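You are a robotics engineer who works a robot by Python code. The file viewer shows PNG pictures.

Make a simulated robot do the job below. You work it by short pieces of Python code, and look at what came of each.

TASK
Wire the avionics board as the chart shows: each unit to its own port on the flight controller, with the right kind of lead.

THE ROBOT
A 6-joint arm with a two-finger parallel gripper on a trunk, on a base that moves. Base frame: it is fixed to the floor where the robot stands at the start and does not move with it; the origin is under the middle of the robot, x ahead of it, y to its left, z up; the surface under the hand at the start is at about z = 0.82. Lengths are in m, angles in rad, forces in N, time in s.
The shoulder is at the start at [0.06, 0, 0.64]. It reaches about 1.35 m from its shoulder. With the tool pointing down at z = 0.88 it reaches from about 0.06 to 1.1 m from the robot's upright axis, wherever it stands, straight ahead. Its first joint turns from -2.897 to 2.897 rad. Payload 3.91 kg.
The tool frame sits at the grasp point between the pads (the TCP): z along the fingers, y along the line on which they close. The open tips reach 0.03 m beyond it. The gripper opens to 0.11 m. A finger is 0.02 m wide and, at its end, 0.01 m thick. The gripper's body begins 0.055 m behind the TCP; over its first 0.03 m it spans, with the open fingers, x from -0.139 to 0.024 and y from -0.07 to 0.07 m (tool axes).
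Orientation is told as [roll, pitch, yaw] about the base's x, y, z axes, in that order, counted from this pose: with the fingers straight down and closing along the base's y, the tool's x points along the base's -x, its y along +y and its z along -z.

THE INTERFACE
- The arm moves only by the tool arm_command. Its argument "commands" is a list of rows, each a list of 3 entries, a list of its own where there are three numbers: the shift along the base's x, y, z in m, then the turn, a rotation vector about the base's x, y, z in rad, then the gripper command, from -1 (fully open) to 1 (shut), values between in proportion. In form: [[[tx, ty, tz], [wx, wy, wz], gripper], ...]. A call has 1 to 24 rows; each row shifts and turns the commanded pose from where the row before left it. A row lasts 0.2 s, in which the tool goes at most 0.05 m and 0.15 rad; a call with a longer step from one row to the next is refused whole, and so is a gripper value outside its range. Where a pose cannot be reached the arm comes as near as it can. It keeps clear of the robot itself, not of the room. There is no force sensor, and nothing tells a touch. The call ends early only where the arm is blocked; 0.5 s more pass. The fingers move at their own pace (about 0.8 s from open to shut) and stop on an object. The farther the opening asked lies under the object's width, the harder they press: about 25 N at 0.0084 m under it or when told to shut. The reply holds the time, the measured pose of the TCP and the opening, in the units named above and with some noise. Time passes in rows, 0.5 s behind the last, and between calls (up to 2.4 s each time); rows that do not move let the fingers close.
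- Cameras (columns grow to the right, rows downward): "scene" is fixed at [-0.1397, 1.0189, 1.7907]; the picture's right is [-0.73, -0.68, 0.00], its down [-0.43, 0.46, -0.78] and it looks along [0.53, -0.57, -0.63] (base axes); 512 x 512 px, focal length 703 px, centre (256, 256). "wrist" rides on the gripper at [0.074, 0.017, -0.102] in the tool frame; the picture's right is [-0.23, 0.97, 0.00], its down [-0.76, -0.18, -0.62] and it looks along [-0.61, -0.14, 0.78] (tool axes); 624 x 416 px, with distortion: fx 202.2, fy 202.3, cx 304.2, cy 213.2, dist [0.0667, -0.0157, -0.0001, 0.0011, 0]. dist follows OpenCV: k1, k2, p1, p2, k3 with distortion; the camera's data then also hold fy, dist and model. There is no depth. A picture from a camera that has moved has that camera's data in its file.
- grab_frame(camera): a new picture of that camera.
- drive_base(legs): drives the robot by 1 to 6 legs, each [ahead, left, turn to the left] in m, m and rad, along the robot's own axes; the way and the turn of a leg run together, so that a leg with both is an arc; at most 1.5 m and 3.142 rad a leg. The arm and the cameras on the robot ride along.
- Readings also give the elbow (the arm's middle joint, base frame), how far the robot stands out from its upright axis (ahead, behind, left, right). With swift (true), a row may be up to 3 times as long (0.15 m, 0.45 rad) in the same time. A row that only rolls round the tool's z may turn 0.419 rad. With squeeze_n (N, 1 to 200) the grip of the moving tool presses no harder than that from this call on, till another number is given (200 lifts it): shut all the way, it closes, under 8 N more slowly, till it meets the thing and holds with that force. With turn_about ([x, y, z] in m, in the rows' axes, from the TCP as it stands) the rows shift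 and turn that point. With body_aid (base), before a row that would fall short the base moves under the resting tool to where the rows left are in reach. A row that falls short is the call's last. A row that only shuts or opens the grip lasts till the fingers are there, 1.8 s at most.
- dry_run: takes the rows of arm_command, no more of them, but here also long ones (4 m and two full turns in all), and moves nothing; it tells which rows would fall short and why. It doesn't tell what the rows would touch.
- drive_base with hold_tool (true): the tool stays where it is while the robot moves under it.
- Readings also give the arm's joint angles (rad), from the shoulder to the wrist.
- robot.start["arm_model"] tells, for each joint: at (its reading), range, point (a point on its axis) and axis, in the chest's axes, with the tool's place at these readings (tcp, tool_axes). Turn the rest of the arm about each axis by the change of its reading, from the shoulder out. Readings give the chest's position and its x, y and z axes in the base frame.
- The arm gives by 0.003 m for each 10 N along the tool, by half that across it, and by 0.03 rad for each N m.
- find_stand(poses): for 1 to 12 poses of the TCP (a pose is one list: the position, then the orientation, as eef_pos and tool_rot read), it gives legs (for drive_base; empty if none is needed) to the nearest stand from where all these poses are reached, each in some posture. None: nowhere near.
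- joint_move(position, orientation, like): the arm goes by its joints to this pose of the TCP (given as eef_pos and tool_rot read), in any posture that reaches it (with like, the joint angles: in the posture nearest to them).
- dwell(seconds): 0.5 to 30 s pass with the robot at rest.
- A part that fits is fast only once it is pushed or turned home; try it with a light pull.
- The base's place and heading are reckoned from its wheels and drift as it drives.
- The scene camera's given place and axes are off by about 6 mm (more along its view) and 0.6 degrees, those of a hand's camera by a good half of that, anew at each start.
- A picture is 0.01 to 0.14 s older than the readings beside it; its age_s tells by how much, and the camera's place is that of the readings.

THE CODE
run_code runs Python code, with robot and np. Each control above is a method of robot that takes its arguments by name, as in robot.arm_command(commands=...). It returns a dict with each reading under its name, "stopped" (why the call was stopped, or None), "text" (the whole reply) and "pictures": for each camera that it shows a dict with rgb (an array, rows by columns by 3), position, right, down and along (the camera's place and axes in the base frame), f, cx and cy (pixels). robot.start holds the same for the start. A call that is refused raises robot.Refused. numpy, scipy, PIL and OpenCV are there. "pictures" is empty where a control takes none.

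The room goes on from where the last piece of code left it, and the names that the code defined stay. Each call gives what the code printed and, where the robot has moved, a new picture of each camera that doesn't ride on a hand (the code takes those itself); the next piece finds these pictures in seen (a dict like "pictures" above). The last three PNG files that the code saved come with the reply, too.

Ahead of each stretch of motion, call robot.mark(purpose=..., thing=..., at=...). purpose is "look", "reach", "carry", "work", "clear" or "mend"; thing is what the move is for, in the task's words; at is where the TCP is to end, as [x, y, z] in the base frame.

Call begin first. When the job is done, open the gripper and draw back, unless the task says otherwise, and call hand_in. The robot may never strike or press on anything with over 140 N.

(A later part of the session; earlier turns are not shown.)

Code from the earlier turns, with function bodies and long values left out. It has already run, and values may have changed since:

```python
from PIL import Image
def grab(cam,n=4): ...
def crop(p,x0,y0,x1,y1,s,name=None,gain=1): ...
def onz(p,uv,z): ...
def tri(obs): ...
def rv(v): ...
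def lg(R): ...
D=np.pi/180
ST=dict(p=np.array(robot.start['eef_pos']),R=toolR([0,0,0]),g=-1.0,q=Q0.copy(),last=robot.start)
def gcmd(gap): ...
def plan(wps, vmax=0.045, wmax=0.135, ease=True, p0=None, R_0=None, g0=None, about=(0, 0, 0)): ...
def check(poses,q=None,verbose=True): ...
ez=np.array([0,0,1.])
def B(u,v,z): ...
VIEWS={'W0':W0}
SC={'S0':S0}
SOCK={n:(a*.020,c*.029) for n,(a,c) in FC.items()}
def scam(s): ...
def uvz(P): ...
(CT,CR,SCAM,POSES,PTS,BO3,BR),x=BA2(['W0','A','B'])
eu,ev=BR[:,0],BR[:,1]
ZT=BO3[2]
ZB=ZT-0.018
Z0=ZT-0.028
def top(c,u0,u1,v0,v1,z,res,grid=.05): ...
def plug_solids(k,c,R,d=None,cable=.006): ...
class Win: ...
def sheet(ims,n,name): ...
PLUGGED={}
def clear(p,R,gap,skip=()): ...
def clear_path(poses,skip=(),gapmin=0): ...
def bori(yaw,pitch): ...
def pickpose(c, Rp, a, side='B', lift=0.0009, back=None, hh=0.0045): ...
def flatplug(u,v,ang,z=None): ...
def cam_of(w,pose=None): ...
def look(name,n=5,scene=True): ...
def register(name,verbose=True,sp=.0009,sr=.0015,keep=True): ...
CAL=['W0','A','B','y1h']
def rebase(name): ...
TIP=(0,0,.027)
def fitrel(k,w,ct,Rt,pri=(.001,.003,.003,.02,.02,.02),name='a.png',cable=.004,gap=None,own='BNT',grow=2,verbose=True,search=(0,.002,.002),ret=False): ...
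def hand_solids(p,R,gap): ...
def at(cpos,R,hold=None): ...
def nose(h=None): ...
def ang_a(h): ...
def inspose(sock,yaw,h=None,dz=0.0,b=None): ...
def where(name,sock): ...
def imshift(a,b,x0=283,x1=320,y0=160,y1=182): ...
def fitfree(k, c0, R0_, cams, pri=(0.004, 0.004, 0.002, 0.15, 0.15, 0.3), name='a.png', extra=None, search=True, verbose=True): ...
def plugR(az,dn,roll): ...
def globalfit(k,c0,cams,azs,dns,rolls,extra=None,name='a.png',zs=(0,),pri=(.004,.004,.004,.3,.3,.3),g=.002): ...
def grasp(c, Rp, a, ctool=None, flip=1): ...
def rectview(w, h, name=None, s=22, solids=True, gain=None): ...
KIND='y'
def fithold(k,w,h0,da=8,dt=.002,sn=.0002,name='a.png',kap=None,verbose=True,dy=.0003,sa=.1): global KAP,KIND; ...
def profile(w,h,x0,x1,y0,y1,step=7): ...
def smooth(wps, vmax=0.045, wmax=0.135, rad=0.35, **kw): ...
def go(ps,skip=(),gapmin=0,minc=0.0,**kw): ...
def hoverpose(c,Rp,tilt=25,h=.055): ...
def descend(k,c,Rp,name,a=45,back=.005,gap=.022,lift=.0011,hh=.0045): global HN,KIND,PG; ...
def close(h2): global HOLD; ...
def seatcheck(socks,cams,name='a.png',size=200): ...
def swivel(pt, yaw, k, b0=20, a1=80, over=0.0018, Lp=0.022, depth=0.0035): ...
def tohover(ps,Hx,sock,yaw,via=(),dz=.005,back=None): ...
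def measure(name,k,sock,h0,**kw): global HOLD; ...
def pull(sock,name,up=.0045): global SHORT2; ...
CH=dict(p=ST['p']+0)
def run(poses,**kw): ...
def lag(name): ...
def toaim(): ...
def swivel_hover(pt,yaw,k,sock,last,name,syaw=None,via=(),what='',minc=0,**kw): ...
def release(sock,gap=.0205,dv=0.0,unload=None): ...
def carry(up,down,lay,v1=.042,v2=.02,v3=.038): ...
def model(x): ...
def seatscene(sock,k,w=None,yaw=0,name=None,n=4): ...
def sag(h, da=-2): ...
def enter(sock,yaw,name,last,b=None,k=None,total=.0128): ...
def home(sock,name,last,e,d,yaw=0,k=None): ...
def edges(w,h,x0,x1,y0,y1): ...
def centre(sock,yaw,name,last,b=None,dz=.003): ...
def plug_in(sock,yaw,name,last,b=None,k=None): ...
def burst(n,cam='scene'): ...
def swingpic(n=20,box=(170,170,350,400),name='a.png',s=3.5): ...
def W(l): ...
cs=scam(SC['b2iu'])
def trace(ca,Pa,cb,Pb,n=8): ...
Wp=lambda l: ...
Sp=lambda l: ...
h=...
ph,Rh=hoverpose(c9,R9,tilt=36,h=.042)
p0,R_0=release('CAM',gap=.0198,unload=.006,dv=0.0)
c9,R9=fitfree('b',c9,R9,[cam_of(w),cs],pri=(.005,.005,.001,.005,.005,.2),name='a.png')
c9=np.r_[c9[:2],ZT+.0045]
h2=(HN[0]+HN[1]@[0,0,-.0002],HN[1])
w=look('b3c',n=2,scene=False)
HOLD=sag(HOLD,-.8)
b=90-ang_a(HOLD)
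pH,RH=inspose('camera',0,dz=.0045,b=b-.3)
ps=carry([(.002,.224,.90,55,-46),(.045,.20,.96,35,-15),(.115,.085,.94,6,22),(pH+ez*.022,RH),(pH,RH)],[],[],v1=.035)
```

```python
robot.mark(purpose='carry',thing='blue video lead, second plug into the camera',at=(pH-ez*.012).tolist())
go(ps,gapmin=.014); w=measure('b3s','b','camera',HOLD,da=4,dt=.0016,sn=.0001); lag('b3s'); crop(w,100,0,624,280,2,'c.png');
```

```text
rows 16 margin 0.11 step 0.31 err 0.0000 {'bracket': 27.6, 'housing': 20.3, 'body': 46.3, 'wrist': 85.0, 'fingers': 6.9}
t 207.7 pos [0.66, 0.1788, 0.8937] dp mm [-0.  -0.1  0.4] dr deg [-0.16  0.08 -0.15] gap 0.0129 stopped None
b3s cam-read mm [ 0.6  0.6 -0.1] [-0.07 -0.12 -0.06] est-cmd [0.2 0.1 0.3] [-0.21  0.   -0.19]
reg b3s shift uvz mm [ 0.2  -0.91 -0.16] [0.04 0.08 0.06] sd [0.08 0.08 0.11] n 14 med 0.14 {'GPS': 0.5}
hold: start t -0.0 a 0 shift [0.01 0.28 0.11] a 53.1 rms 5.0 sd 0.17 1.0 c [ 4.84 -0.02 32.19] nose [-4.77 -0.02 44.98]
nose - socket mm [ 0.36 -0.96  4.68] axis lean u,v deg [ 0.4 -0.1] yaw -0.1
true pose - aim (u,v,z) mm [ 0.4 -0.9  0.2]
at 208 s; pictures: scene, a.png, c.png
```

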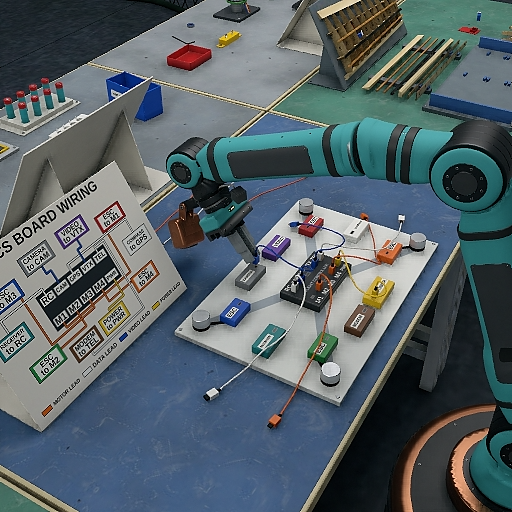

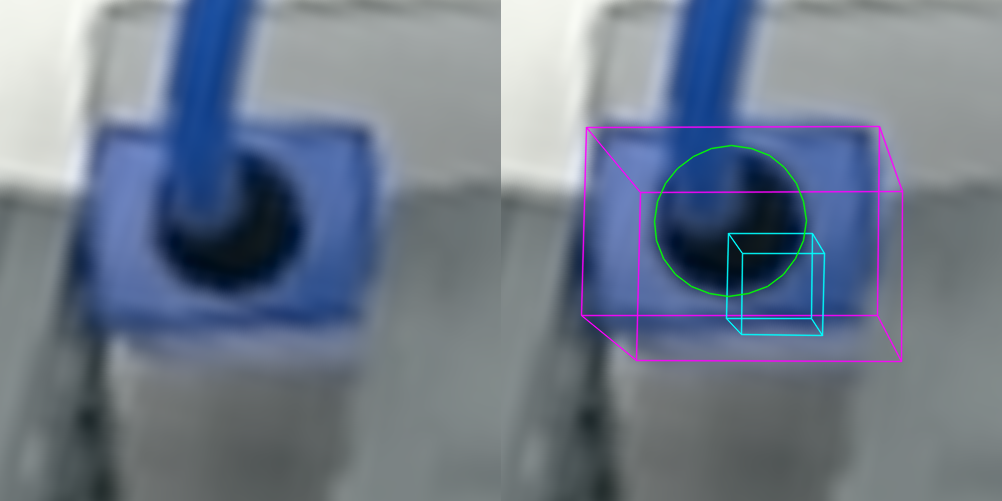

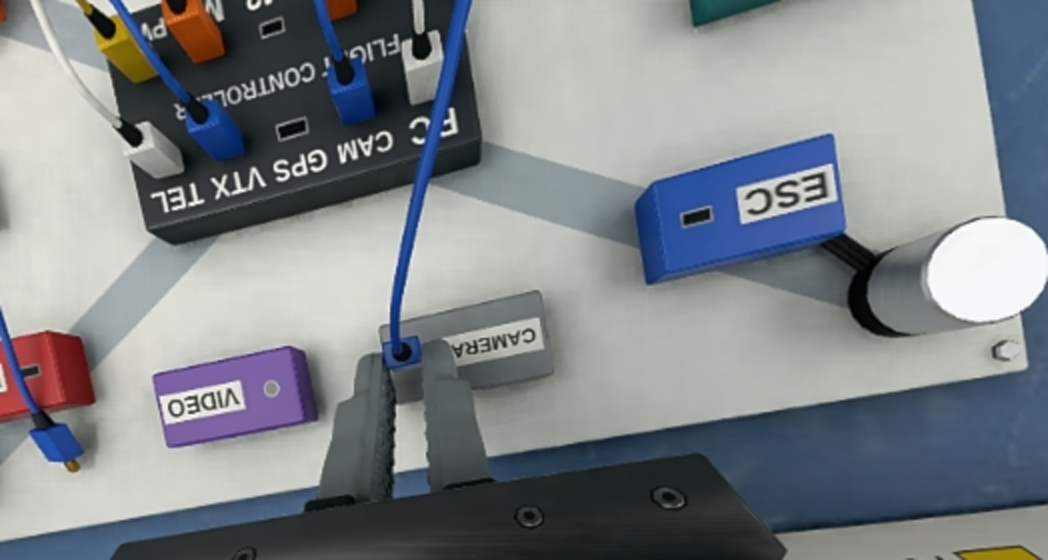

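```python
seatcheck(['CAM','VTX','RC','TEL','M4','PWR'],[cam_of(w)],'a.png')
profile(w,HOLD,250,340,100,400,8); profile(VIEWS['b2s'],HOLD,250,340,100,400,8)
```

```text
CAM above seat mm 0.02 rms 6.2; VTX above seat mm 2.01 rms 5.7; RC above seat mm 0.09 rms 9.1; TEL above seat mm 0.37 rms 9.4; M4 above seat mm 1.08 rms 7.1; PWR above seat mm 0.83 rms 11.9; 
x 250 340 100:126/14 108:125/23 116:112/36 124:90/50 132:77/63 140:81/71 148:81/72 156:75/70 164:67/64 172:61/59 180:54/53 188:50/49 196:46/45 204:44/43 212:42/41 220:39/40 228:38/39 236:37/39 244:37/40 252:38/42 260:40/46 268:43/51 276:47/56 284:54/61 292:61/64 300:62/66 308:53/65 316:49/61 324:60/54 332:78/46 340:89/38 348:90/30 356:86/24 364:79/18 372:71/13 380:67/9 388:66/6 396:65/5
x 250 340 100:49/6 108:49/10 116:50/19 124:55/30 132:58/43 140:59/54 148:65/62 156:75/65 164:72/63 172:63/59 180:54/54 188:49/50 196:43/45 204:39/42 212:34/39 220:31/37 228:29/35 236:28/34 244:28/34 252:27/35 260:27/36 268:27/38 276:29/41 284:32/45 292:35/48 300:40/52 308:45/56 316:45/59 324:39/59 332:37/58 340:44/54 348:53/48 356:59/40 364:52/32 372:35/24 380:18/17 388:12/11 396:11/8
at 208 s; pictures: a.png
```

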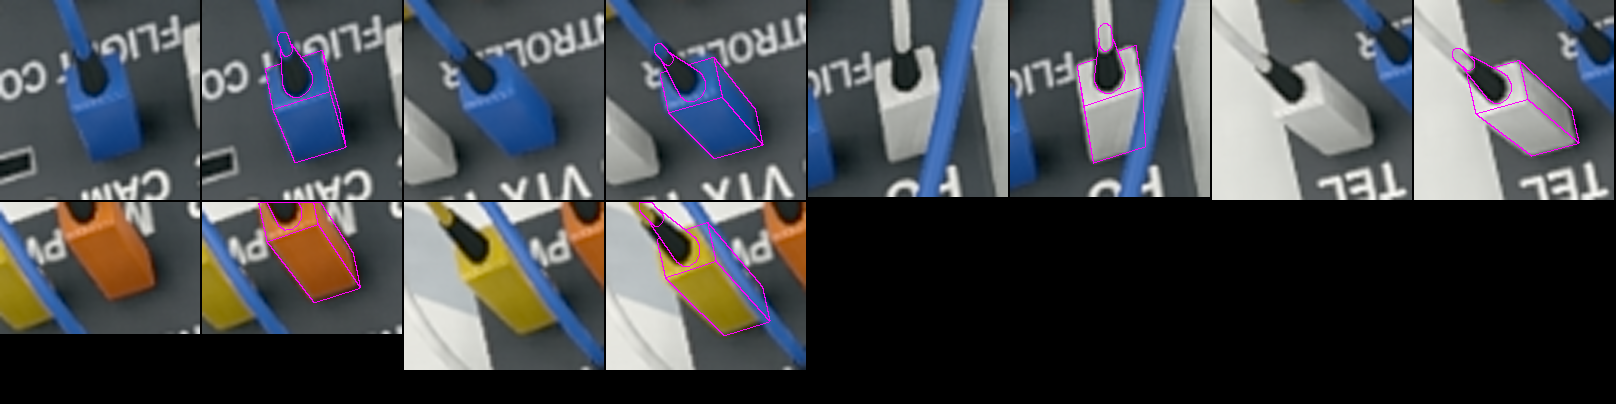

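```python
s_,_=grab('scene',12); cs=scam(s_)
seatcheck(['CAM','VTX','M4','M2','PWR','TEL','RC'],[cs],'a.png',size=220)
for s in ['CAM','VTX','M4']:
    Rp=np.stack([-ez,ev,np.cross(-ez,ev)],1)
    c,R=fitfree(PLUGGED[s],B(*SOCK[s],ZT+.009),Rp,[cam_of(w),cs],pri=(.001,.001,.004,.02,.02,.02),search=False,name='b.png' if s=='VTX' else None,verbose=False)
    print(s,((uvz(c)-np.r_[SOCK[s],ZT+.009])*1e3).round(2),(BR.T@R[:,0]/D).round(1))
crop(w,150,10,320,100,7,'c.png');
```

```text
CAM above seat mm -0.71 rms 16.1; VTX above seat mm 0.04 rms 10.4; M4 above seat mm -0.22 rms 6.2; M2 above seat mm -0.93 rms 5.9; PWR above seat mm 1.24 rms 14.5; TEL above seat mm 0.19 rms 14.7; RC above seat mm -0.40 rms 13.5; 
CAM [-0.4  -0.2  -0.24] [ -1.2  -0.  -57.3]
VTX [-0.91 -0.64  0.85] [  0.    0.  -57.3]
M4 [-0.99 -0.43  0.12] [ -0.7  -0.  -57.3]
at 208 s; pictures: a.png, b.png, c.png
```

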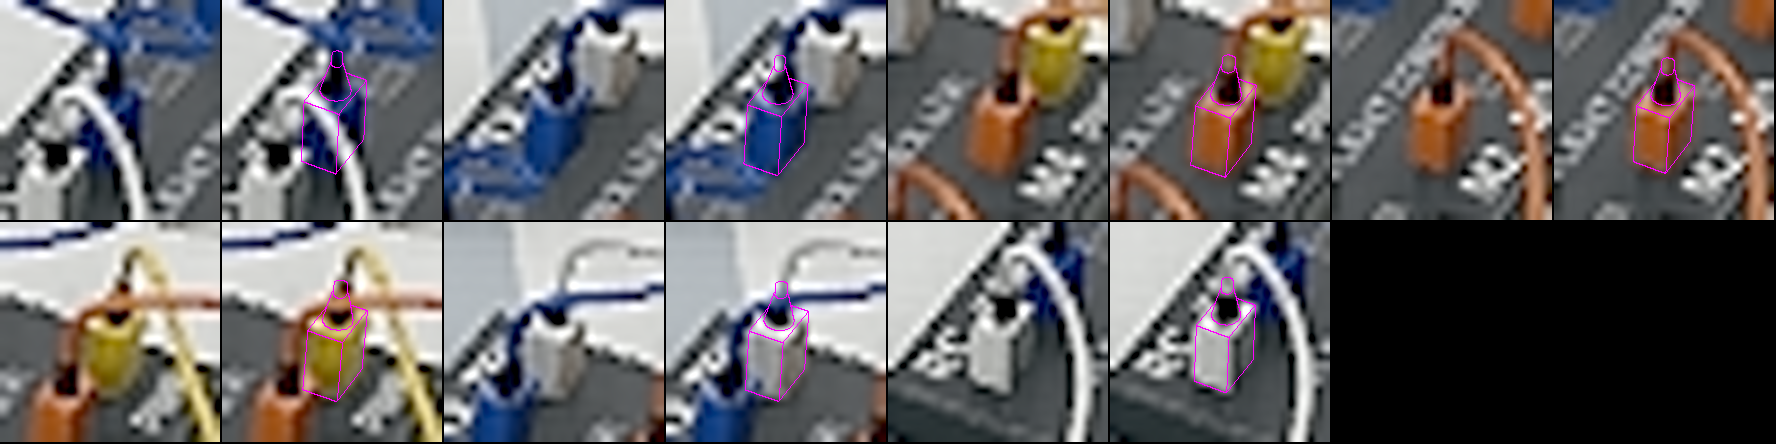

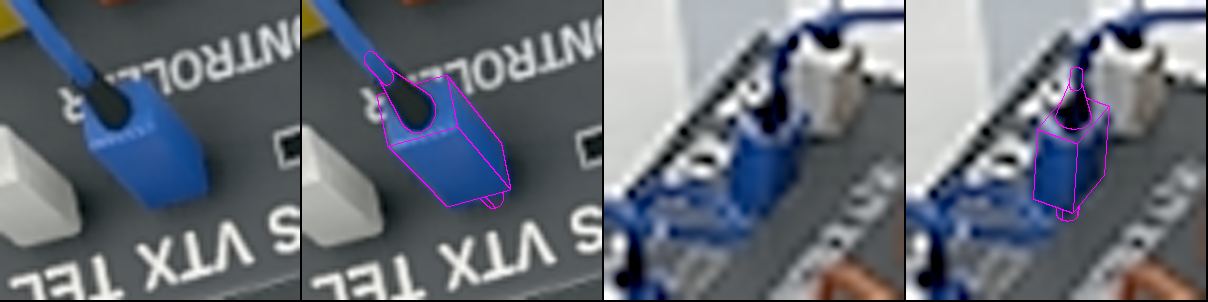

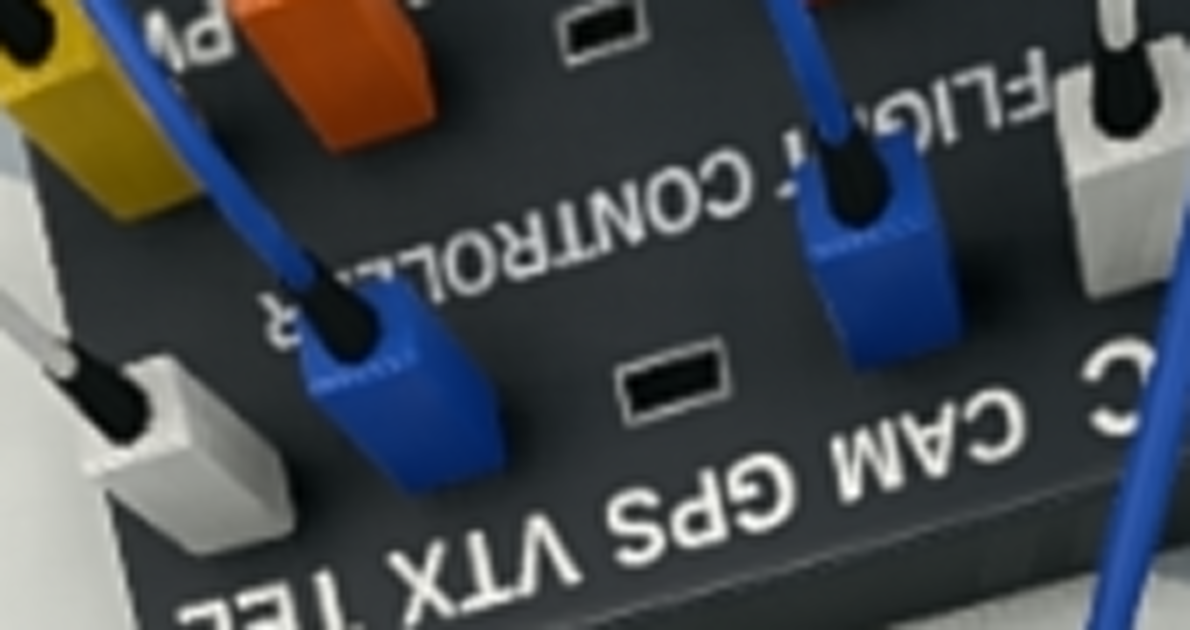

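```python
HOLD=(HOLD[0]+np.cross(HOLD[1][:,0],[0,1,0])*.0002,HOLD[1]); where('b3s','camera')
ok=enter('camera',0,'b3i','b3s',b=36.6); print(ok)
crop(VIEWS[list(VIEWS)[-1]],100,0,624,280,2,'c.png');
```

```text
nose - socket mm [ 0.56 -0.97  4.68] axis lean u,v deg [ 0.4 -0.1] yaw -0.1
t 208.8 pos [0.6601, 0.1793, 0.8858] dp mm [0.3 0.4 2.8] dr deg [ 0.03  0.08 -0.11] gap 0.0129 stopped None
b3it cam-read mm [0.5 0.3 0.4] [-0.1  -0.1  -0.02] est-cmd [0.5 0.5 3. ] [-0.04  0.01 -0.13]
reg b3it shift uvz mm [ 0.   -0.68  0.86] [ 0.08  0.06 -0.02] sd [0.07 0.09 0.1 ] n 13 med 0.15 {'GPS': 0.5, 'video': 0.4}
nose - socket mm [ 0.47 -0.2  -1.96] axis lean u,v deg [0.3 0.1] yaw -0.1
plug shift in the fingers px [-0.02 -0.02  0.99]
NOT IN
False
at 209 s; pictures: scene, a.png, c.png
```

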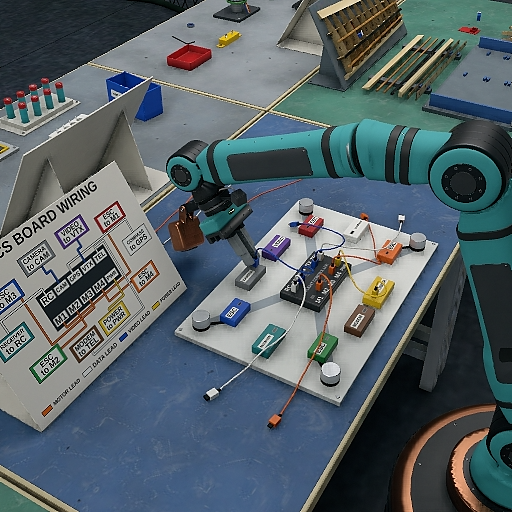

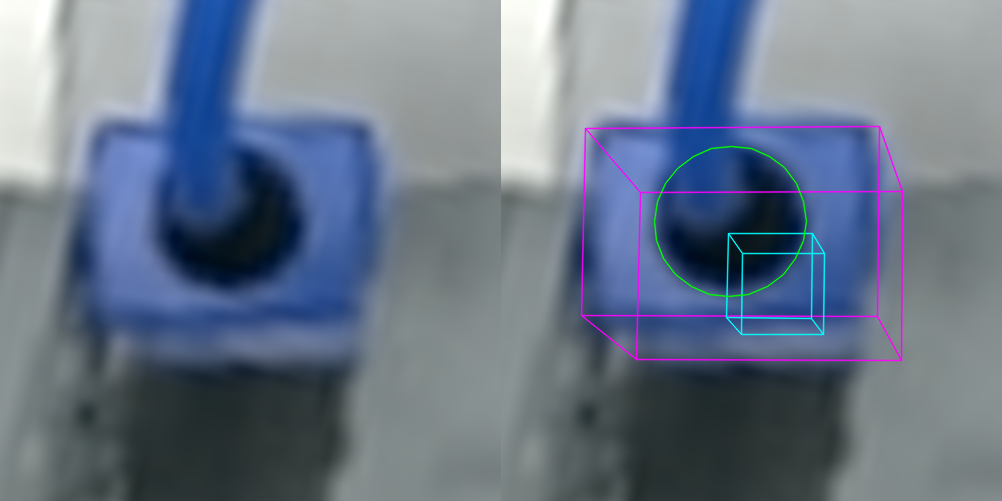

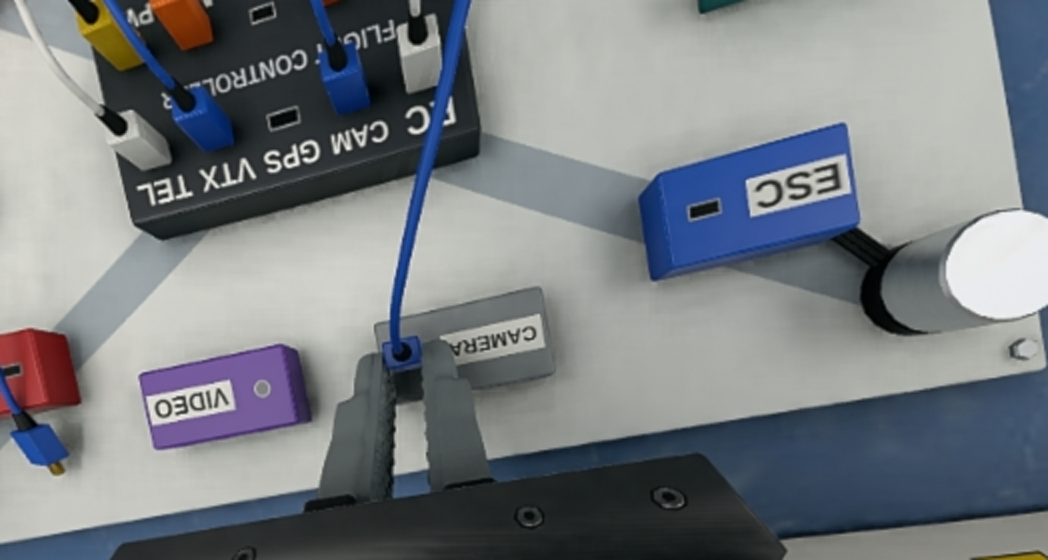

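```python
w=VIEWS['b3it']; lag('b3it')
s_,_=grab('scene',16); cs=scam(s_); sock='camera'; Rp=np.stack([-ez,ev,np.cross(-ez,ev)],1); H=hand_solids(*w['pose'],w['gap'])
def model(z): S=plug_solids('b',B(*SOCK[sock],ZT+.009+z),Rp,cable=.005); return [S[0]]+S[2:]+H
win=Win(cs,model(.005),B(*SOCK[sock],ZT+.015),grow=2,rad=.025,ss=6,sig=.5); zs=np.arange(0,.0101,.0005)
c=np.array([np.sqrt(np.mean(win.fit(model(z))**2)) for z in zs]); print(zs[c.argmin()],c.round(1))
sheet([win.show(model(z),400) for z in (.004,.007)],1,'a.png')
```

```text
true pose - aim (u,v,z) mm [ 1.  -1.1  4. ]
0.004 [19.1 18.9 18.7 18.5 18.1 17.6 16.9 16.5 16.3 16.6 17.  17.6 18.2 18.7 19.2 19.5 19.9 20.2 20.5 20.7 21. ]
at 209 s; pictures: a.png
```

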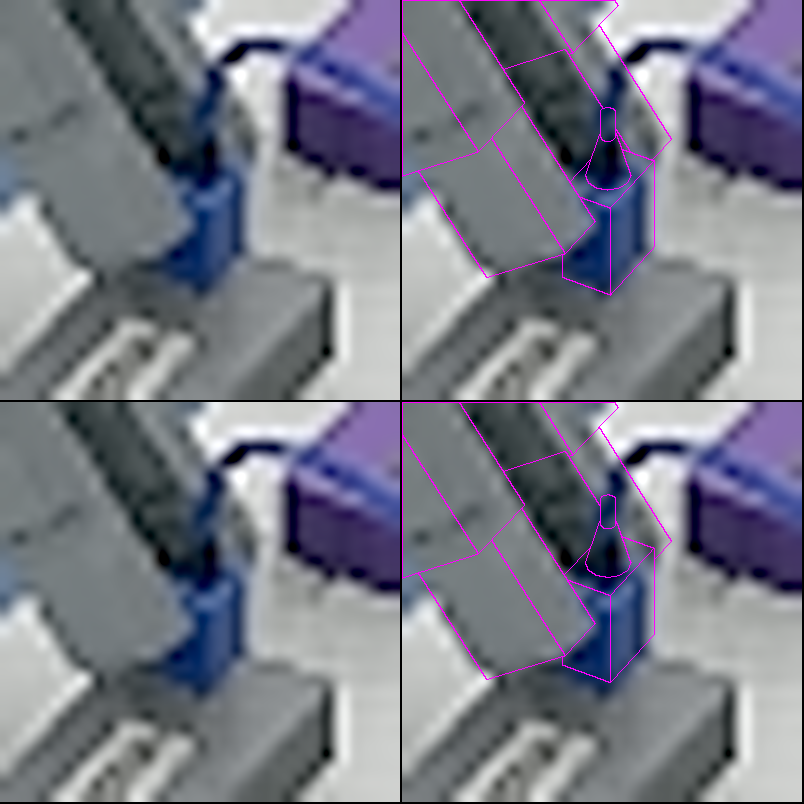

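```python
home('camera','b3i','b3s',None,.0066,0,'b')
```

```text
t 209.8 pos [0.6602, 0.1804, 0.8825] dp mm [0.4 1.5 6.1] dr deg [ 0.03  0.31 -0.15] gap 0.0129 stopped None
b3iu cam-read mm [-0.5 -1.1 -0.6] [-0.02  0.07 -0.04] est-cmd [0.3 1.1 5.9] [ 0.01  0.36 -0.18]
reg b3iu shift uvz mm [ 0.29 -1.32  0.17] [ 0.01 -0.01  0.05] sd [0.07 0.09 0.1 ] n 13 med 0.16 {'GPS': 0.6}
nose - socket mm [ 0.45 -0.17 -6.2 ] axis lean u,v deg [-0.   0.1] yaw -0.1
true pose - aim (u,v,z) mm [ 1.2 -1.1  6.2]
pressing mm 6.1 plug shift px [-0.01 -0.03  0.99]
camera scene: above seat -1.0 mm [21. 20. 21. 22. 23. 24. 25. 25.]
at 210 s; pictures: scene
```

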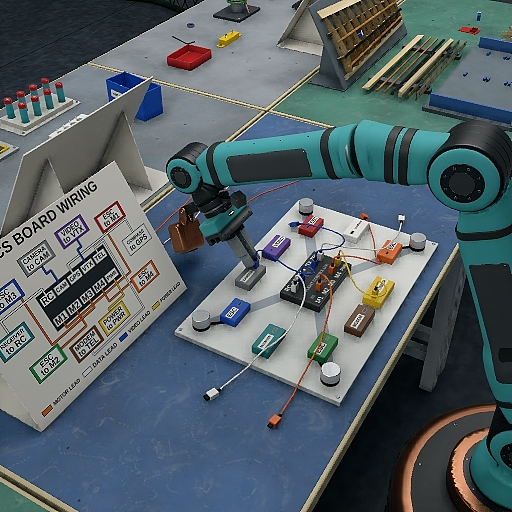

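```python
PLUGGED['camera']='b'
w=VIEWS['b3iu']; cw=cam_of(w); s_,_=grab('scene',8); cs=scam(s_)
crop(cs,220,190,440,350,5.5,'a.png')
Image.fromarray(top(scam(SC['b2iu']),.15,.5,-.48,.15,Z0+.003,.0007,.05)).save('b.png')
crop(w,0,0,624,300,2,'c.png');
```

```text
at 210 s; pictures: a.png, b.png, c.png
```

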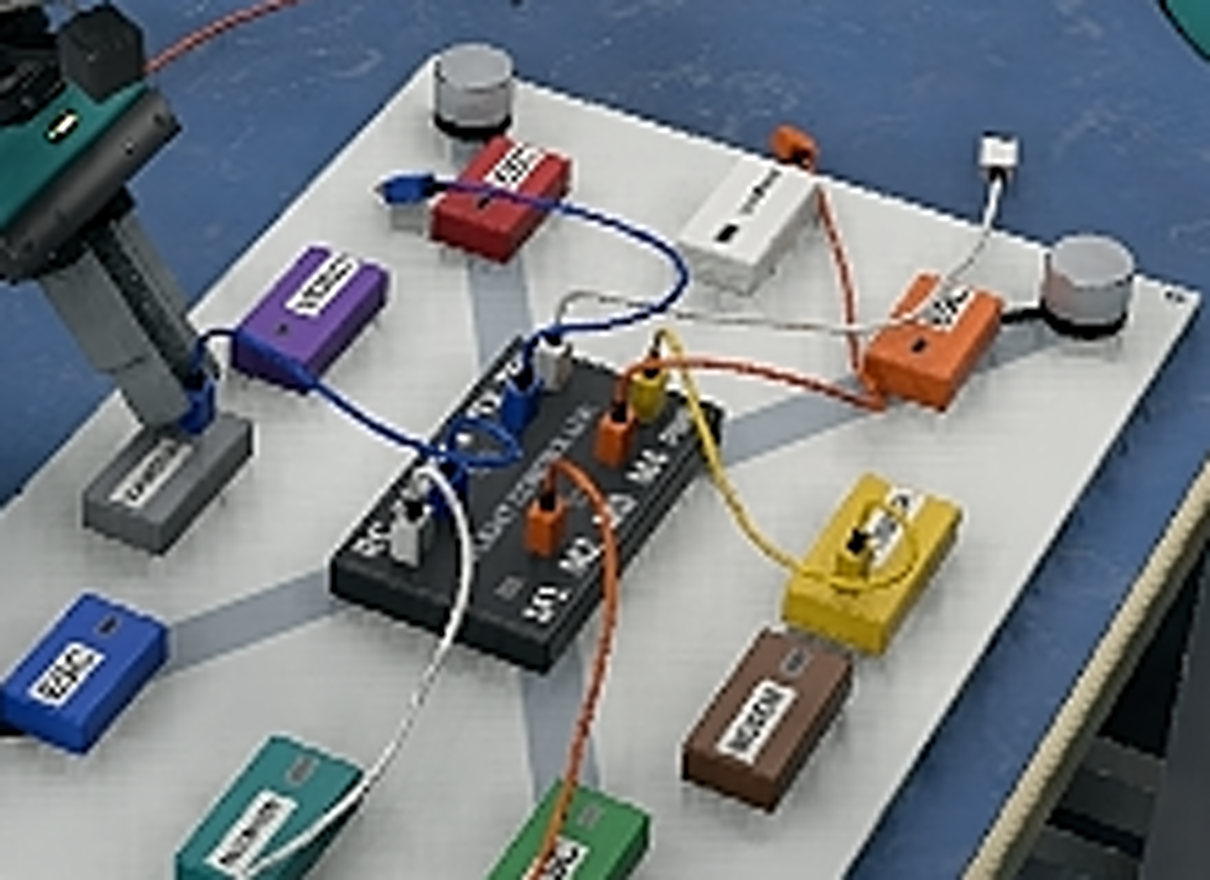

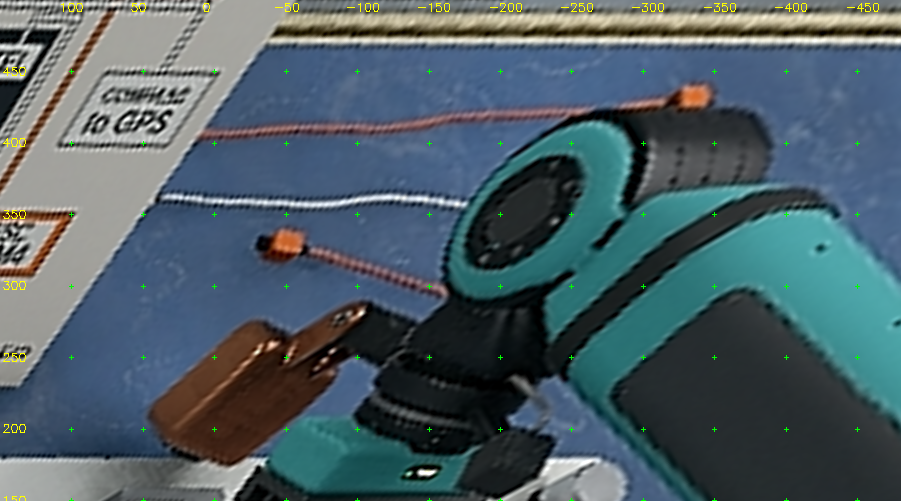

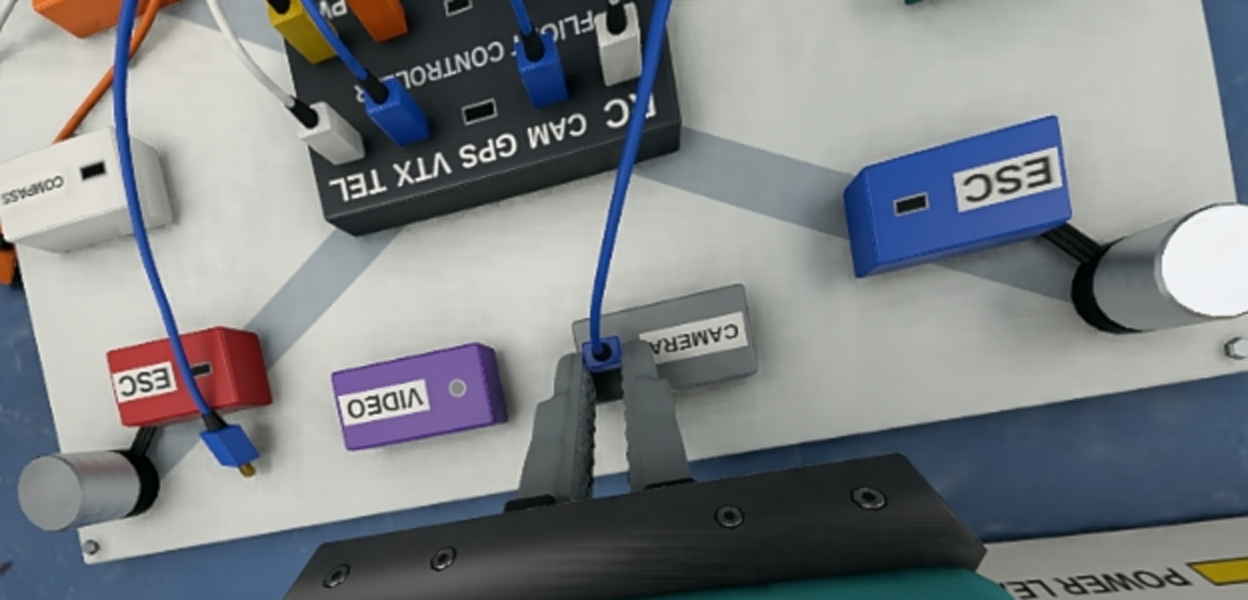

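```python
X,e=tri([(cw,np.array([230/2,445/2])),(cs,np.array([220+408/5.5,190+188/5.5]))]); print(uvz(X)-[0,0,ZB],e)
c10,R10=globalfit('b',X,[cw,cs],np.arange(0,50,10),np.arange(0,50,10),[0,20,-20,45,-45,90],name='a.png',zs=(-.001,0,.001))
Wp=lambda l:np.array(l)/2; Sp=lambda l:np.array(l)/5.5+[220,190]
print(trace(cw,Wp([(200,400),(175,345),(150,280),(132,200),(121,120),(121,50),(127,5)]),cs,Sp([(440,187),(500,195),(560,205),(620,222),(665,245),(685,275),(670,305),(630,322),(570,330),(540,340)])).round(0))
```

```text
[ 0.1296 -0.151   0.0098] [array([ 0.5, -0. ]), array([ 0.1, -0.1])]
free b uv [ 129.5 -150.8] above board 10.5 table 22.5 az -0.2 nose down 22.5 roll 18.7 rms 5.7 sd [0.06 0.28 0.25] [0.7 0.6 1. ]
[[ 106. -163.   -9.    0.]
 [  81. -162.   -4.    0.]
 [  46. -177.  -11.    0.]
 [  43. -120.   33.    0.]
 [  43.  -83.   59.    0.]
 [  48.  -55.   79.    0.]
 [  52.  -39.   89.    0.]]
at 210 s; pictures: a.png
```

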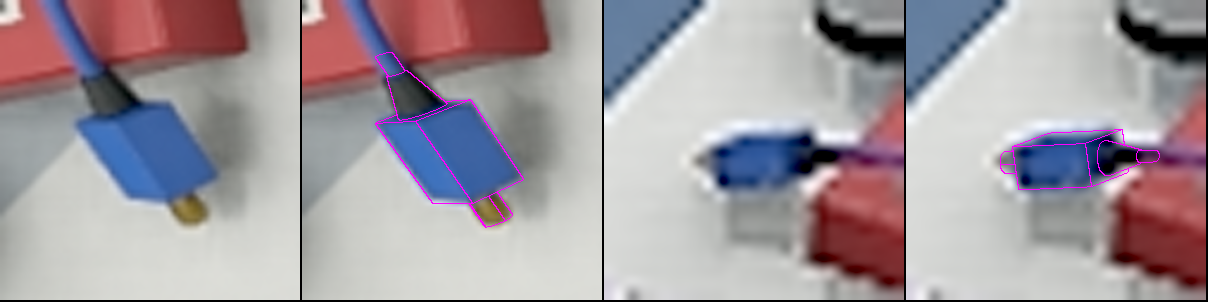

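```python
CT56=np.array([.0046,0,.0312])
pg,Rg,hn=grasp(c10,plugR(-.2,22.5,11),56,CT56); print(clear(pg,Rg,.022))
Rh=rv(Rg[:,1]*10*D)@Rg; 
if (Rh[:,2]@(-ez))<(Rg[:,2]@(-ez)): Rh=rv(-Rg[:,1]*10*D)@Rg
ph=c10+ez*.036-Rh@CT56
p0,R_0=release('camera',gap=.0205,unload=.0055,dv=0.0)
robot.mark(purpose='reach',thing='blue video lead from VTX, second plug for the video unit',at=pg.tolist())
go(smooth([(p0+ez*.03+eu*.028-ev*.005,bori(0,26),None),(B(.155,-.08,.945),bori(0,0),gcmd(.023)),(ph,Rh,gcmd(.023))],about=TIP,wmax=.145),skip=('camera',))
w=look('b4h'); register('b4h'); lag('b4h')
c10,R10=fitfree('b',c10,R10,[cam_of(w),cw,cs],pri=(.005,.005,.003,.2,.2,.2),name='a.png',search=False)
crop(w,100,0,624,280,2,'c.png');
```

```text
{'bracket': 129.5, 'housing': 72.3, 'body': 57.1, 'wrist': 93.1, 'fingers': 3.1}
t 210.9 pos [0.6608, 0.1799, 0.8938] dp mm [ 1.6  0.3 -0.9] dr deg [-0.01 -0.17 -0.22] gap 0.0207 stopped None
rows 9 margin 0.17 step 0.14 err 0.0000 {'bracket': 40.0, 'housing': 131.4, 'body': 95.1, 'wrist': 149.3, 'fingers': 18.6}
t 213.8 pos [0.6738, -0.0114, 0.9086] dp mm [-0.7 -0.5  0.2] dr deg [ 0.04 -0.07  0.04] gap 0.0228 stopped None
b4h cam-read mm [0.7 1.1 0.4] [-0.08  0.01  0.02] est-cmd [-0.4 -0.1  0.3] [-0.01 -0.06  0.06]
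reg b4h shift uvz mm [ 0.35 -0.87  0.17] [ 0.01 -0.    0.03] sd [0.16 0.11 0.18] n 3 med 0.12 {'LrESC': 0.0, 'Lvideo': 0.2, 'video': 0.1}
true pose - aim (u,v,z) mm [-0.1 -0.9  0.5]
free b uv [ 129.5 -149.7] above board 11.5 table 23.5 az -3.0 nose down 24.7 roll 18.1 rms 6.0 sd [0.06 0.07 0.08] [0.5 0.3 0.4]
at 214 s; pictures: scene, a.png, c.png
```

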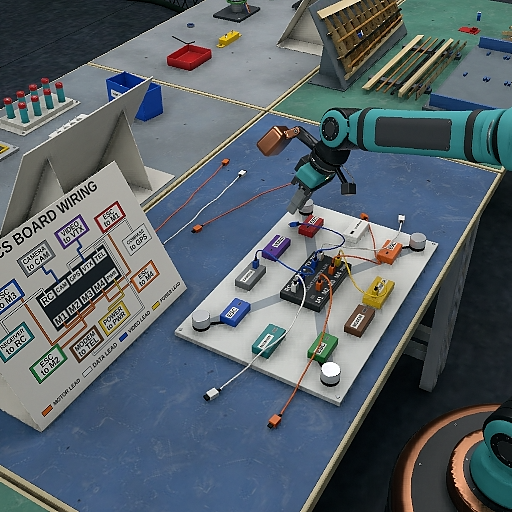

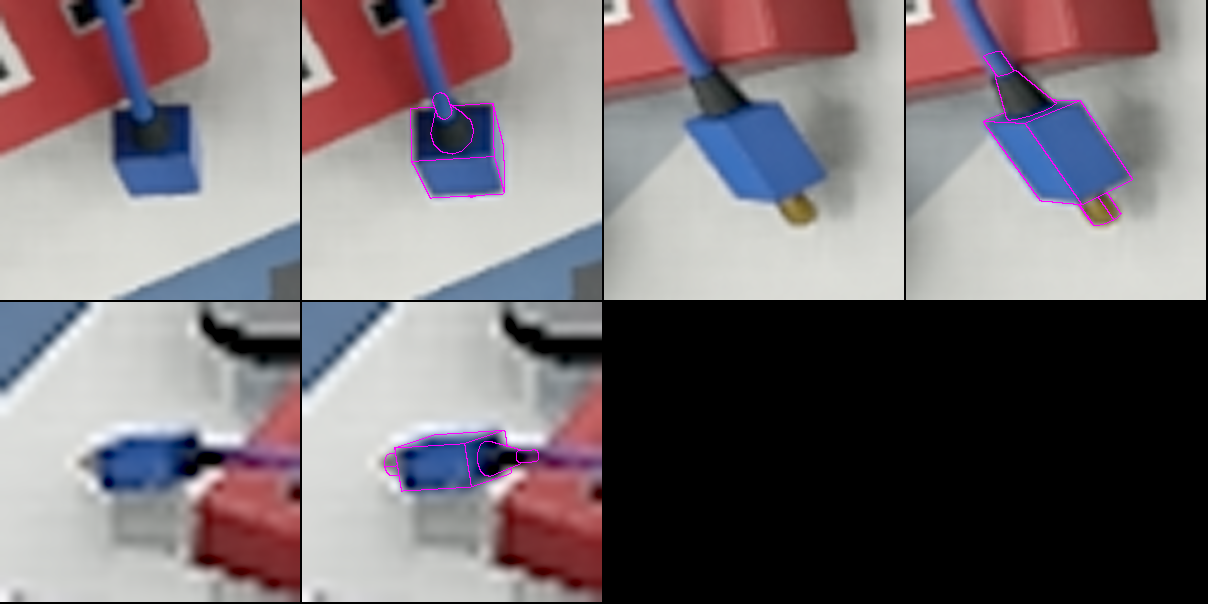

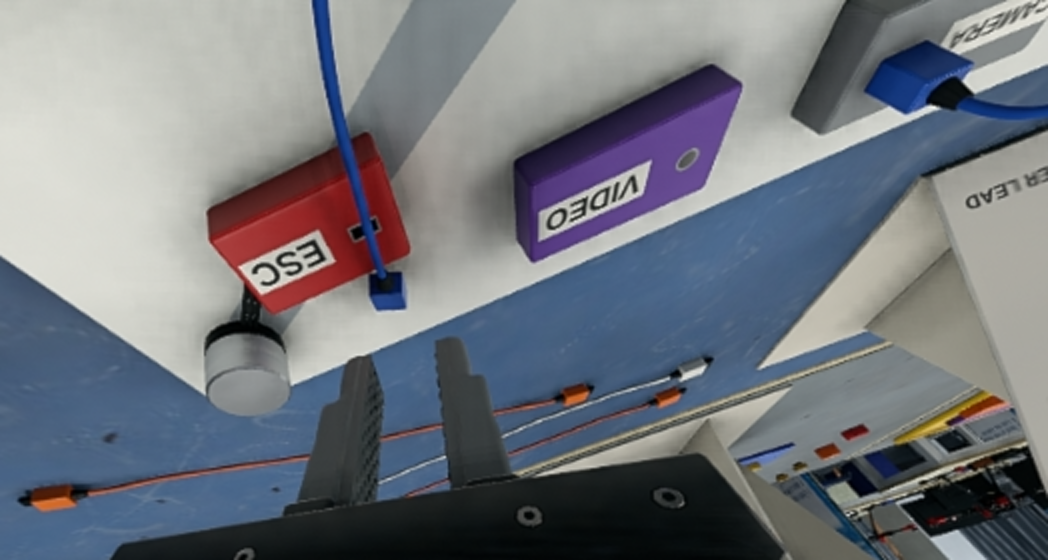

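```python
def descend2(k,c,Rp,Rgrip,name,a,ct,gap=.022,minc=-.5):
    global PG,HN,KIND
    pg,Rg,hn=grasp(c,Rgrip,a,ct); PG=(pg,Rg); HN=hn
    go(plan([(pg,Rg,gcmd(gap))],about=TIP,vmax=.02,wmax=.11),minc=minc)
    w=look(name,scene=False); p,R=w['pose']; h=(R.T@(c-p),R.T@Rp)
    h2=fitrel(k,w,*h,pri=(.0003,.003,.003,.02,.01,.02),search=(0,.002,.002),name=None,verbose=False)
    KIND=k; rectview(w,h2,'a.png'); d=HN[1].T@(h2[0]-HN[0]); print('plug off its planned place (along, across, up) mm',(d*1e3).round(2)); return h2
rebase('b4h'); ST['p']=ST['p']*.75+CH['p']*.25
h2=descend2('b',c10,R10,plugR(-3,24.7,14),'b4g',56,CT56); lag('b4g')
```

```text
rows 3 margin 0.47 step 0.11 err 0.0000 {'bracket': 126.3, 'housing': 78.9, 'body': 58.2, 'wrist': 97.2, 'fingers': 3.7}
t 215.0 pos [0.6696, -0.0102, 0.8722] dp mm [-0.3  0.3  0.4] dr deg [ 0.17 -0.35 -0.16] gap 0.0222 stopped None
b4g cam-read mm [1.4 0.5 1.3] [-0.02  0.12 -0.06] est-cmd [0.2 0.5 0.8] [ 0.16 -0.26 -0.2 ]
plug off its planned place (along, across, up) mm [0.02 0.47 0.02]
true pose - aim (u,v,z) mm [ 0.3 -0.2  1.2]
at 215 s; pictures: scene, a.png
```

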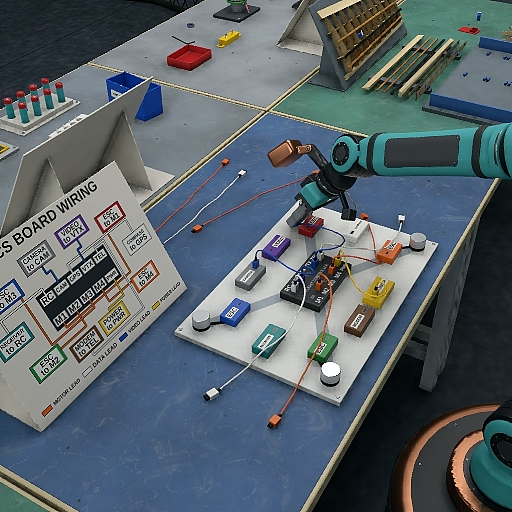

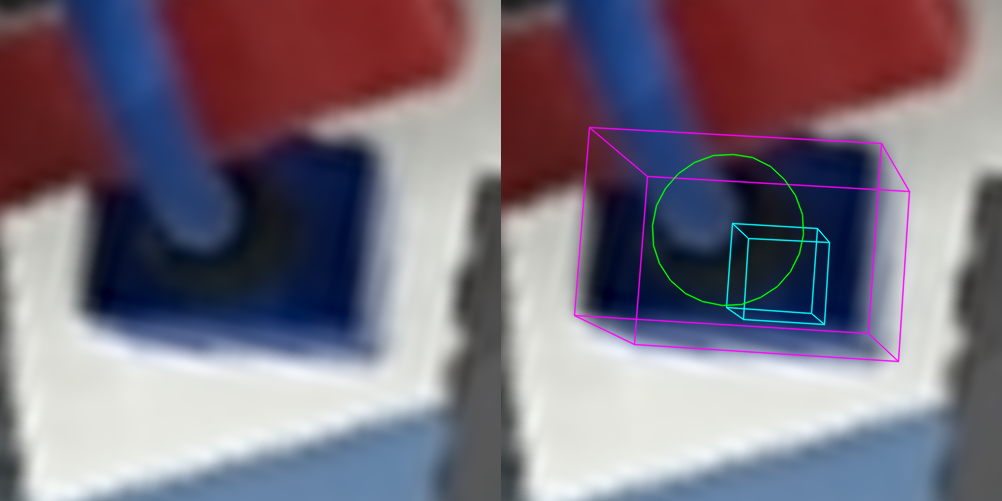

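```python
close(h2); w=look('b4c',n=3,scene=False); print(w['gap']); assert .012<w['gap']<.0135
HOLD=fithold('b',w,HOLD,da=0,dt=.0012,name=None,sn=.0001); toaim()
HOLD=sag(HOLD,-.8); b=90-ang_a(HOLD)
pH,RH=inspose('video',0,dz=.0045,b=b-.3); pH=pH+ev*.0007
R1=rv(lg(bori(0,-20)@ST['R'].T)*.6)@ST['R']
ps=carry([(at(B(.133,-.148,.885),R1),R1),(.135,-.105,.915,0,8),(pH+ez*.024-ev*.004,RH),(pH,RH)],[],[],v1=.035)
robot.mark(purpose='carry',thing='blue video lead, second plug into the video unit',at=(pH-ez*.012).tolist())
go(ps,gapmin=.014); w=measure('b4s','b','video',HOLD,da=4,dt=.0012,sn=.0001); lag('b4s'); crop(w,100,0,624,280,2,'c.png');
```

```text
t 215.6 pos [0.6694, -0.0103, 0.8721] dp mm [-0.4 -0.3  0.2] dr deg [ 0.17 -0.35 -0.16] gap 0.0129 stopped None
b4c cam-read mm [1.5 0.5 1.3] [-0.02  0.13 -0.07] est-cmd [ 0.1 -0.1  0.6] [ 0.16 -0.25 -0.21]
0.0129
hold: start t 0.0 a 0 shift [0.   0.11 0.15] a 55.6 rms 4.2 sd 0.1 0.4 c [ 4.44 -0.19 31.12] nose [-4.59 -0.19 44.33]
rows 11 margin 0.13 step 0.15 err 0.0000 {'bracket': 36.1, 'housing': 84.7, 'body': 63.5, 'wrist': 103.2, 'fingers': 9.2}
t 219.1 pos [0.6741, 0.1133, 0.8922] dp mm [ 1.8 -1.6 -1.1] dr deg [ 0.1  -0.24  0.06] gap 0.0128 stopped None
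b4s cam-read mm [-1.  0. -0.] [ 0.04  0.17 -0.08] est-cmd [ 1.4 -1.6 -1.1] [ 0.13 -0.12  0.  ]
reg b4s shift uvz mm [-0.21 -0.5   1.03] [-0.    0.02  0.01] sd [0.1  0.1  0.13] n 11 med 0.15 {'GPS': 0.4, 'bESC': 0.4}
hold: start t 0.0 a -2 shift [0.01 0.26 0.03] a 53.6 rms 4.8 sd 0.19 1.1 c [ 4.35 -0.04 31.07] nose [-5.14 -0.04 43.95]
nose - socket mm [ 1.16 -1.51  4.35] axis lean u,v deg [1.7 0.1] yaw 0.0
true pose - aim (u,v,z) mm [ 0.8 -2.4 -0.1]
at 219 s; pictures: scene, a.png, c.png
```

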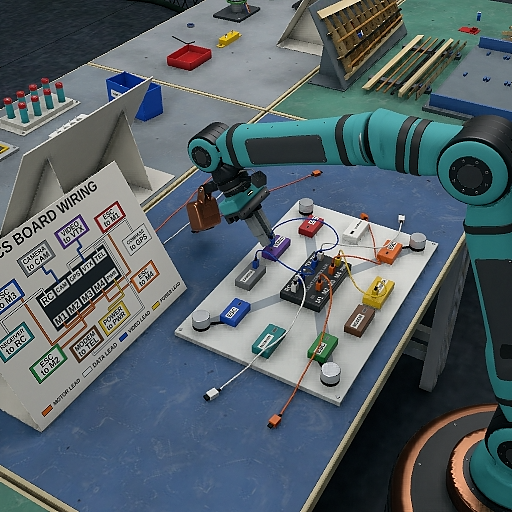

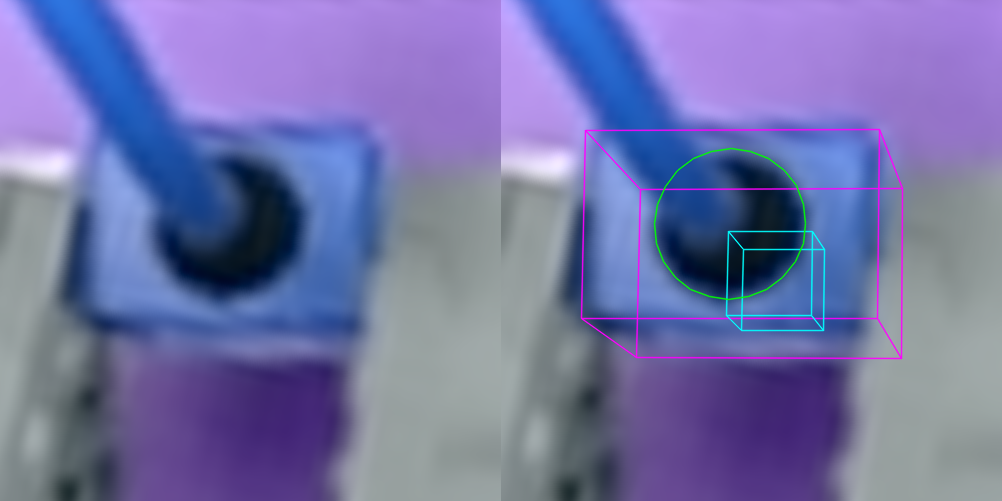

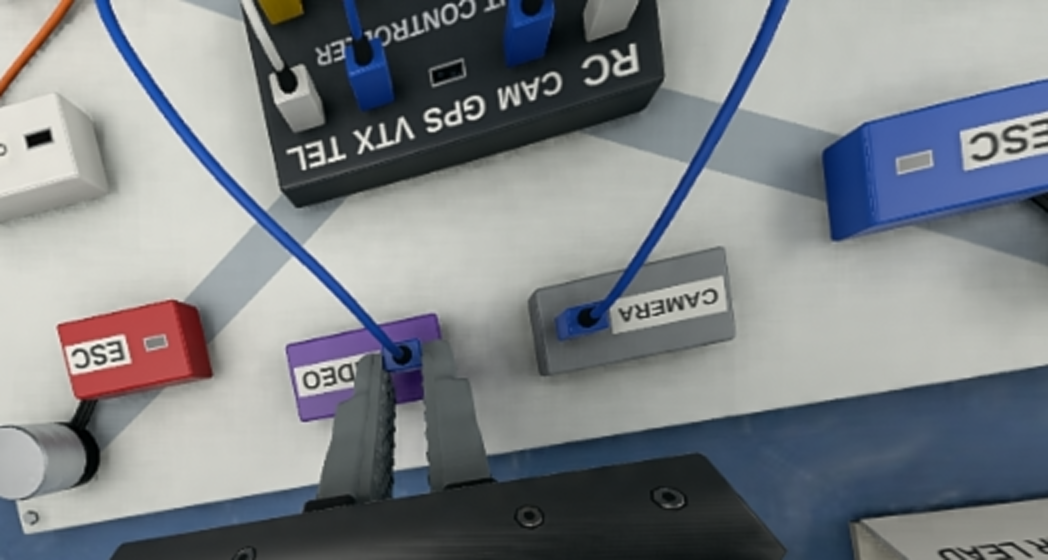

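```python
def enter(sock,yaw,name,last,b=None,k=None,total=.0128):
    rebase(last); p,R=VIEWS[last]['pose']; z=(p+R@nose())[2]-ZT
    p4,R4=inspose(sock,yaw,dz=.001,b=b); robot.mark(purpose='work',thing='push the plug into '+sock,at=(p4-ez*.008).tolist())
    run([(p4+ez*max((z-.001)/2,.0012),R4,1.0),(p4,R4,1.0),(p4-ez*.0035,R4,1.0),(p4-ez*.0075,R4,1.0)],squeeze_n=200)
    w=look(name+'t',n=4,scene=False); register(name+'t'); e=where(name+'t',sock); lag(name+'t')
    print('plug shift in the fingers px',np.round(imshift(last,name+'t',294,308,166,184),2))
    if e[2]>-.0021: print('NOT IN'); rectview(w,HOLD,'a.png'); return False
    return home(sock,name,last,e,total-.0065,yaw,k)
CAL.append('b4s'); ok=plug_in('video',0,'b4i','b4s',b=36.0); print(ok)
```

```text
t 219.8 pos [0.6718, 0.115, 0.8925] dp mm [-1.1  0.8  1.1] dr deg [-0.04 -0.03 -0.05] gap 0.0128 stopped None
b4ic cam-read mm [ 0.1  1.  -1.8] [ 0.01 -0.07  0.01] est-cmd [-1.1  1.2  0.5] [-0.03 -0.07 -0.04]
nose - socket mm [-0.05 -0.07  2.83] axis lean u,v deg [ 0.5 -0. ] yaw 0.0
true pose - aim (u,v,z) mm [ 0.8 -2.4 -0.2]
t 220.8 pos [0.6731, 0.1154, 0.8863] dp mm [0.2 1.2 4.4] dr deg [-0.17  0.12  0.08] gap 0.0128 stopped None
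b4it cam-read mm [-1.   1.6 -2. ] [ 0.01 -0.09 -0.06] est-cmd [-0.2  1.8  3.7] [-0.16  0.06  0.04]
reg b4it shift uvz mm [ 0.37 -1.63 -0.07] [ 0.07 -0.01  0.01] sd [0.09 0.1  0.14] n 11 med 0.17 {'GPS': 0.4, 'bESC': 0.4}
nose - socket mm [ 0.45  0.03 -2.84] axis lean u,v deg [ 0.3 -0.1] yaw 0.1
true pose - aim (u,v,z) mm [ 1.4 -2.3  3.4]
plug shift in the fingers px [ 0.   -0.09  0.99]
t 221.6 pos [0.672, 0.114, 0.881] dp mm [-0.9 -0.2  5.4] dr deg [-0.17  0.12  0.02] gap 0.0128 stopped None
b4iu cam-read mm [ 1.6  1.6 -0.6] [-0.02  0.04  0.05] est-cmd [-0.4  0.3  5.2] [-0.19  0.14  0.06]
reg b4iu shift uvz mm [ 0.83 -0.3  -0.07] [ 0.08 -0.01  0.01] sd [0.09 0.09 0.14] n 11 med 0.18 {'GPS': 0.5, 'bESC': 0.5}
nose - socket mm [ 0.34  0.01 -7.62] axis lean u,v deg [ 0.3 -0.1] yaw 0.1
true pose - aim (u,v,z) mm [ 1.3 -2.3  4.9]
pressing mm 5.1 plug shift px [-0.01 -0.05  1.  ]
video scene: above seat -0.5 mm [26. 26. 26. 26. 27. 28. 28. 29.]
True
at 222 s; pictures: scene
```

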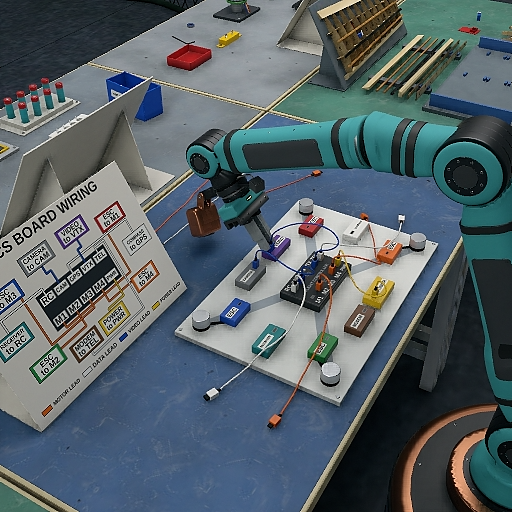

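```python
PLUGGED['video']='b'
cs=scam(SC['b4h']); cw=cam_of(VIEWS['b4h'])
P=onz(cs,np.array([[197.,228.5]]),Z0+.0045)[0]; print(uvz(P))
cO,RO=fitfree('o',*flatplug(*uvz(P)[:2],72),[cs,cw],pri=(.005,.005,.0002,.005,.005,.2),name='a.png')
Image.fromarray(top(scam(SC['b3g']),.1,.5,-.48,.15,Z0+.003,.0007,.05)).save('b.png')
pg,Rg=pickpose(cO,RO,55.5,lift=.002,back=.005); print(clear(pg,Rg,.022),check([(pg,Rg,0)],verbose=False)); h=sag((Rg.T@(cO-pg),Rg.T@RO),-2)
for s in ('rESC','compass','GPS','gESC','oESC','modem','receiver'):
    p,R=inspose(s,0,h=h,dz=-.008); print(s,clear(p,R,.014),np.round(check([(p,R,0)],verbose=False)[1],2))
```

```text
[ 0.3261 -0.0451  0.8243]
free o uv [326.4 -45.3] above board -7.5 table 4.5 az 77.4 nose down -0.0 roll -0.0 rms 5.3 sd [0.24 0.17 0.13] [0.3 0.3 1.1]
Traceback (most recent call last):
  File "code121", line 5, in <module>
    Image.fromarray(top(scam(SC['b3g']),.1,.5,-.48,.15,Z0+.003,.0007,.05)).save('b.png')
                             ~~^^^^^^^
KeyError: 'b3g'
at 222 s; pictures: a.png
```

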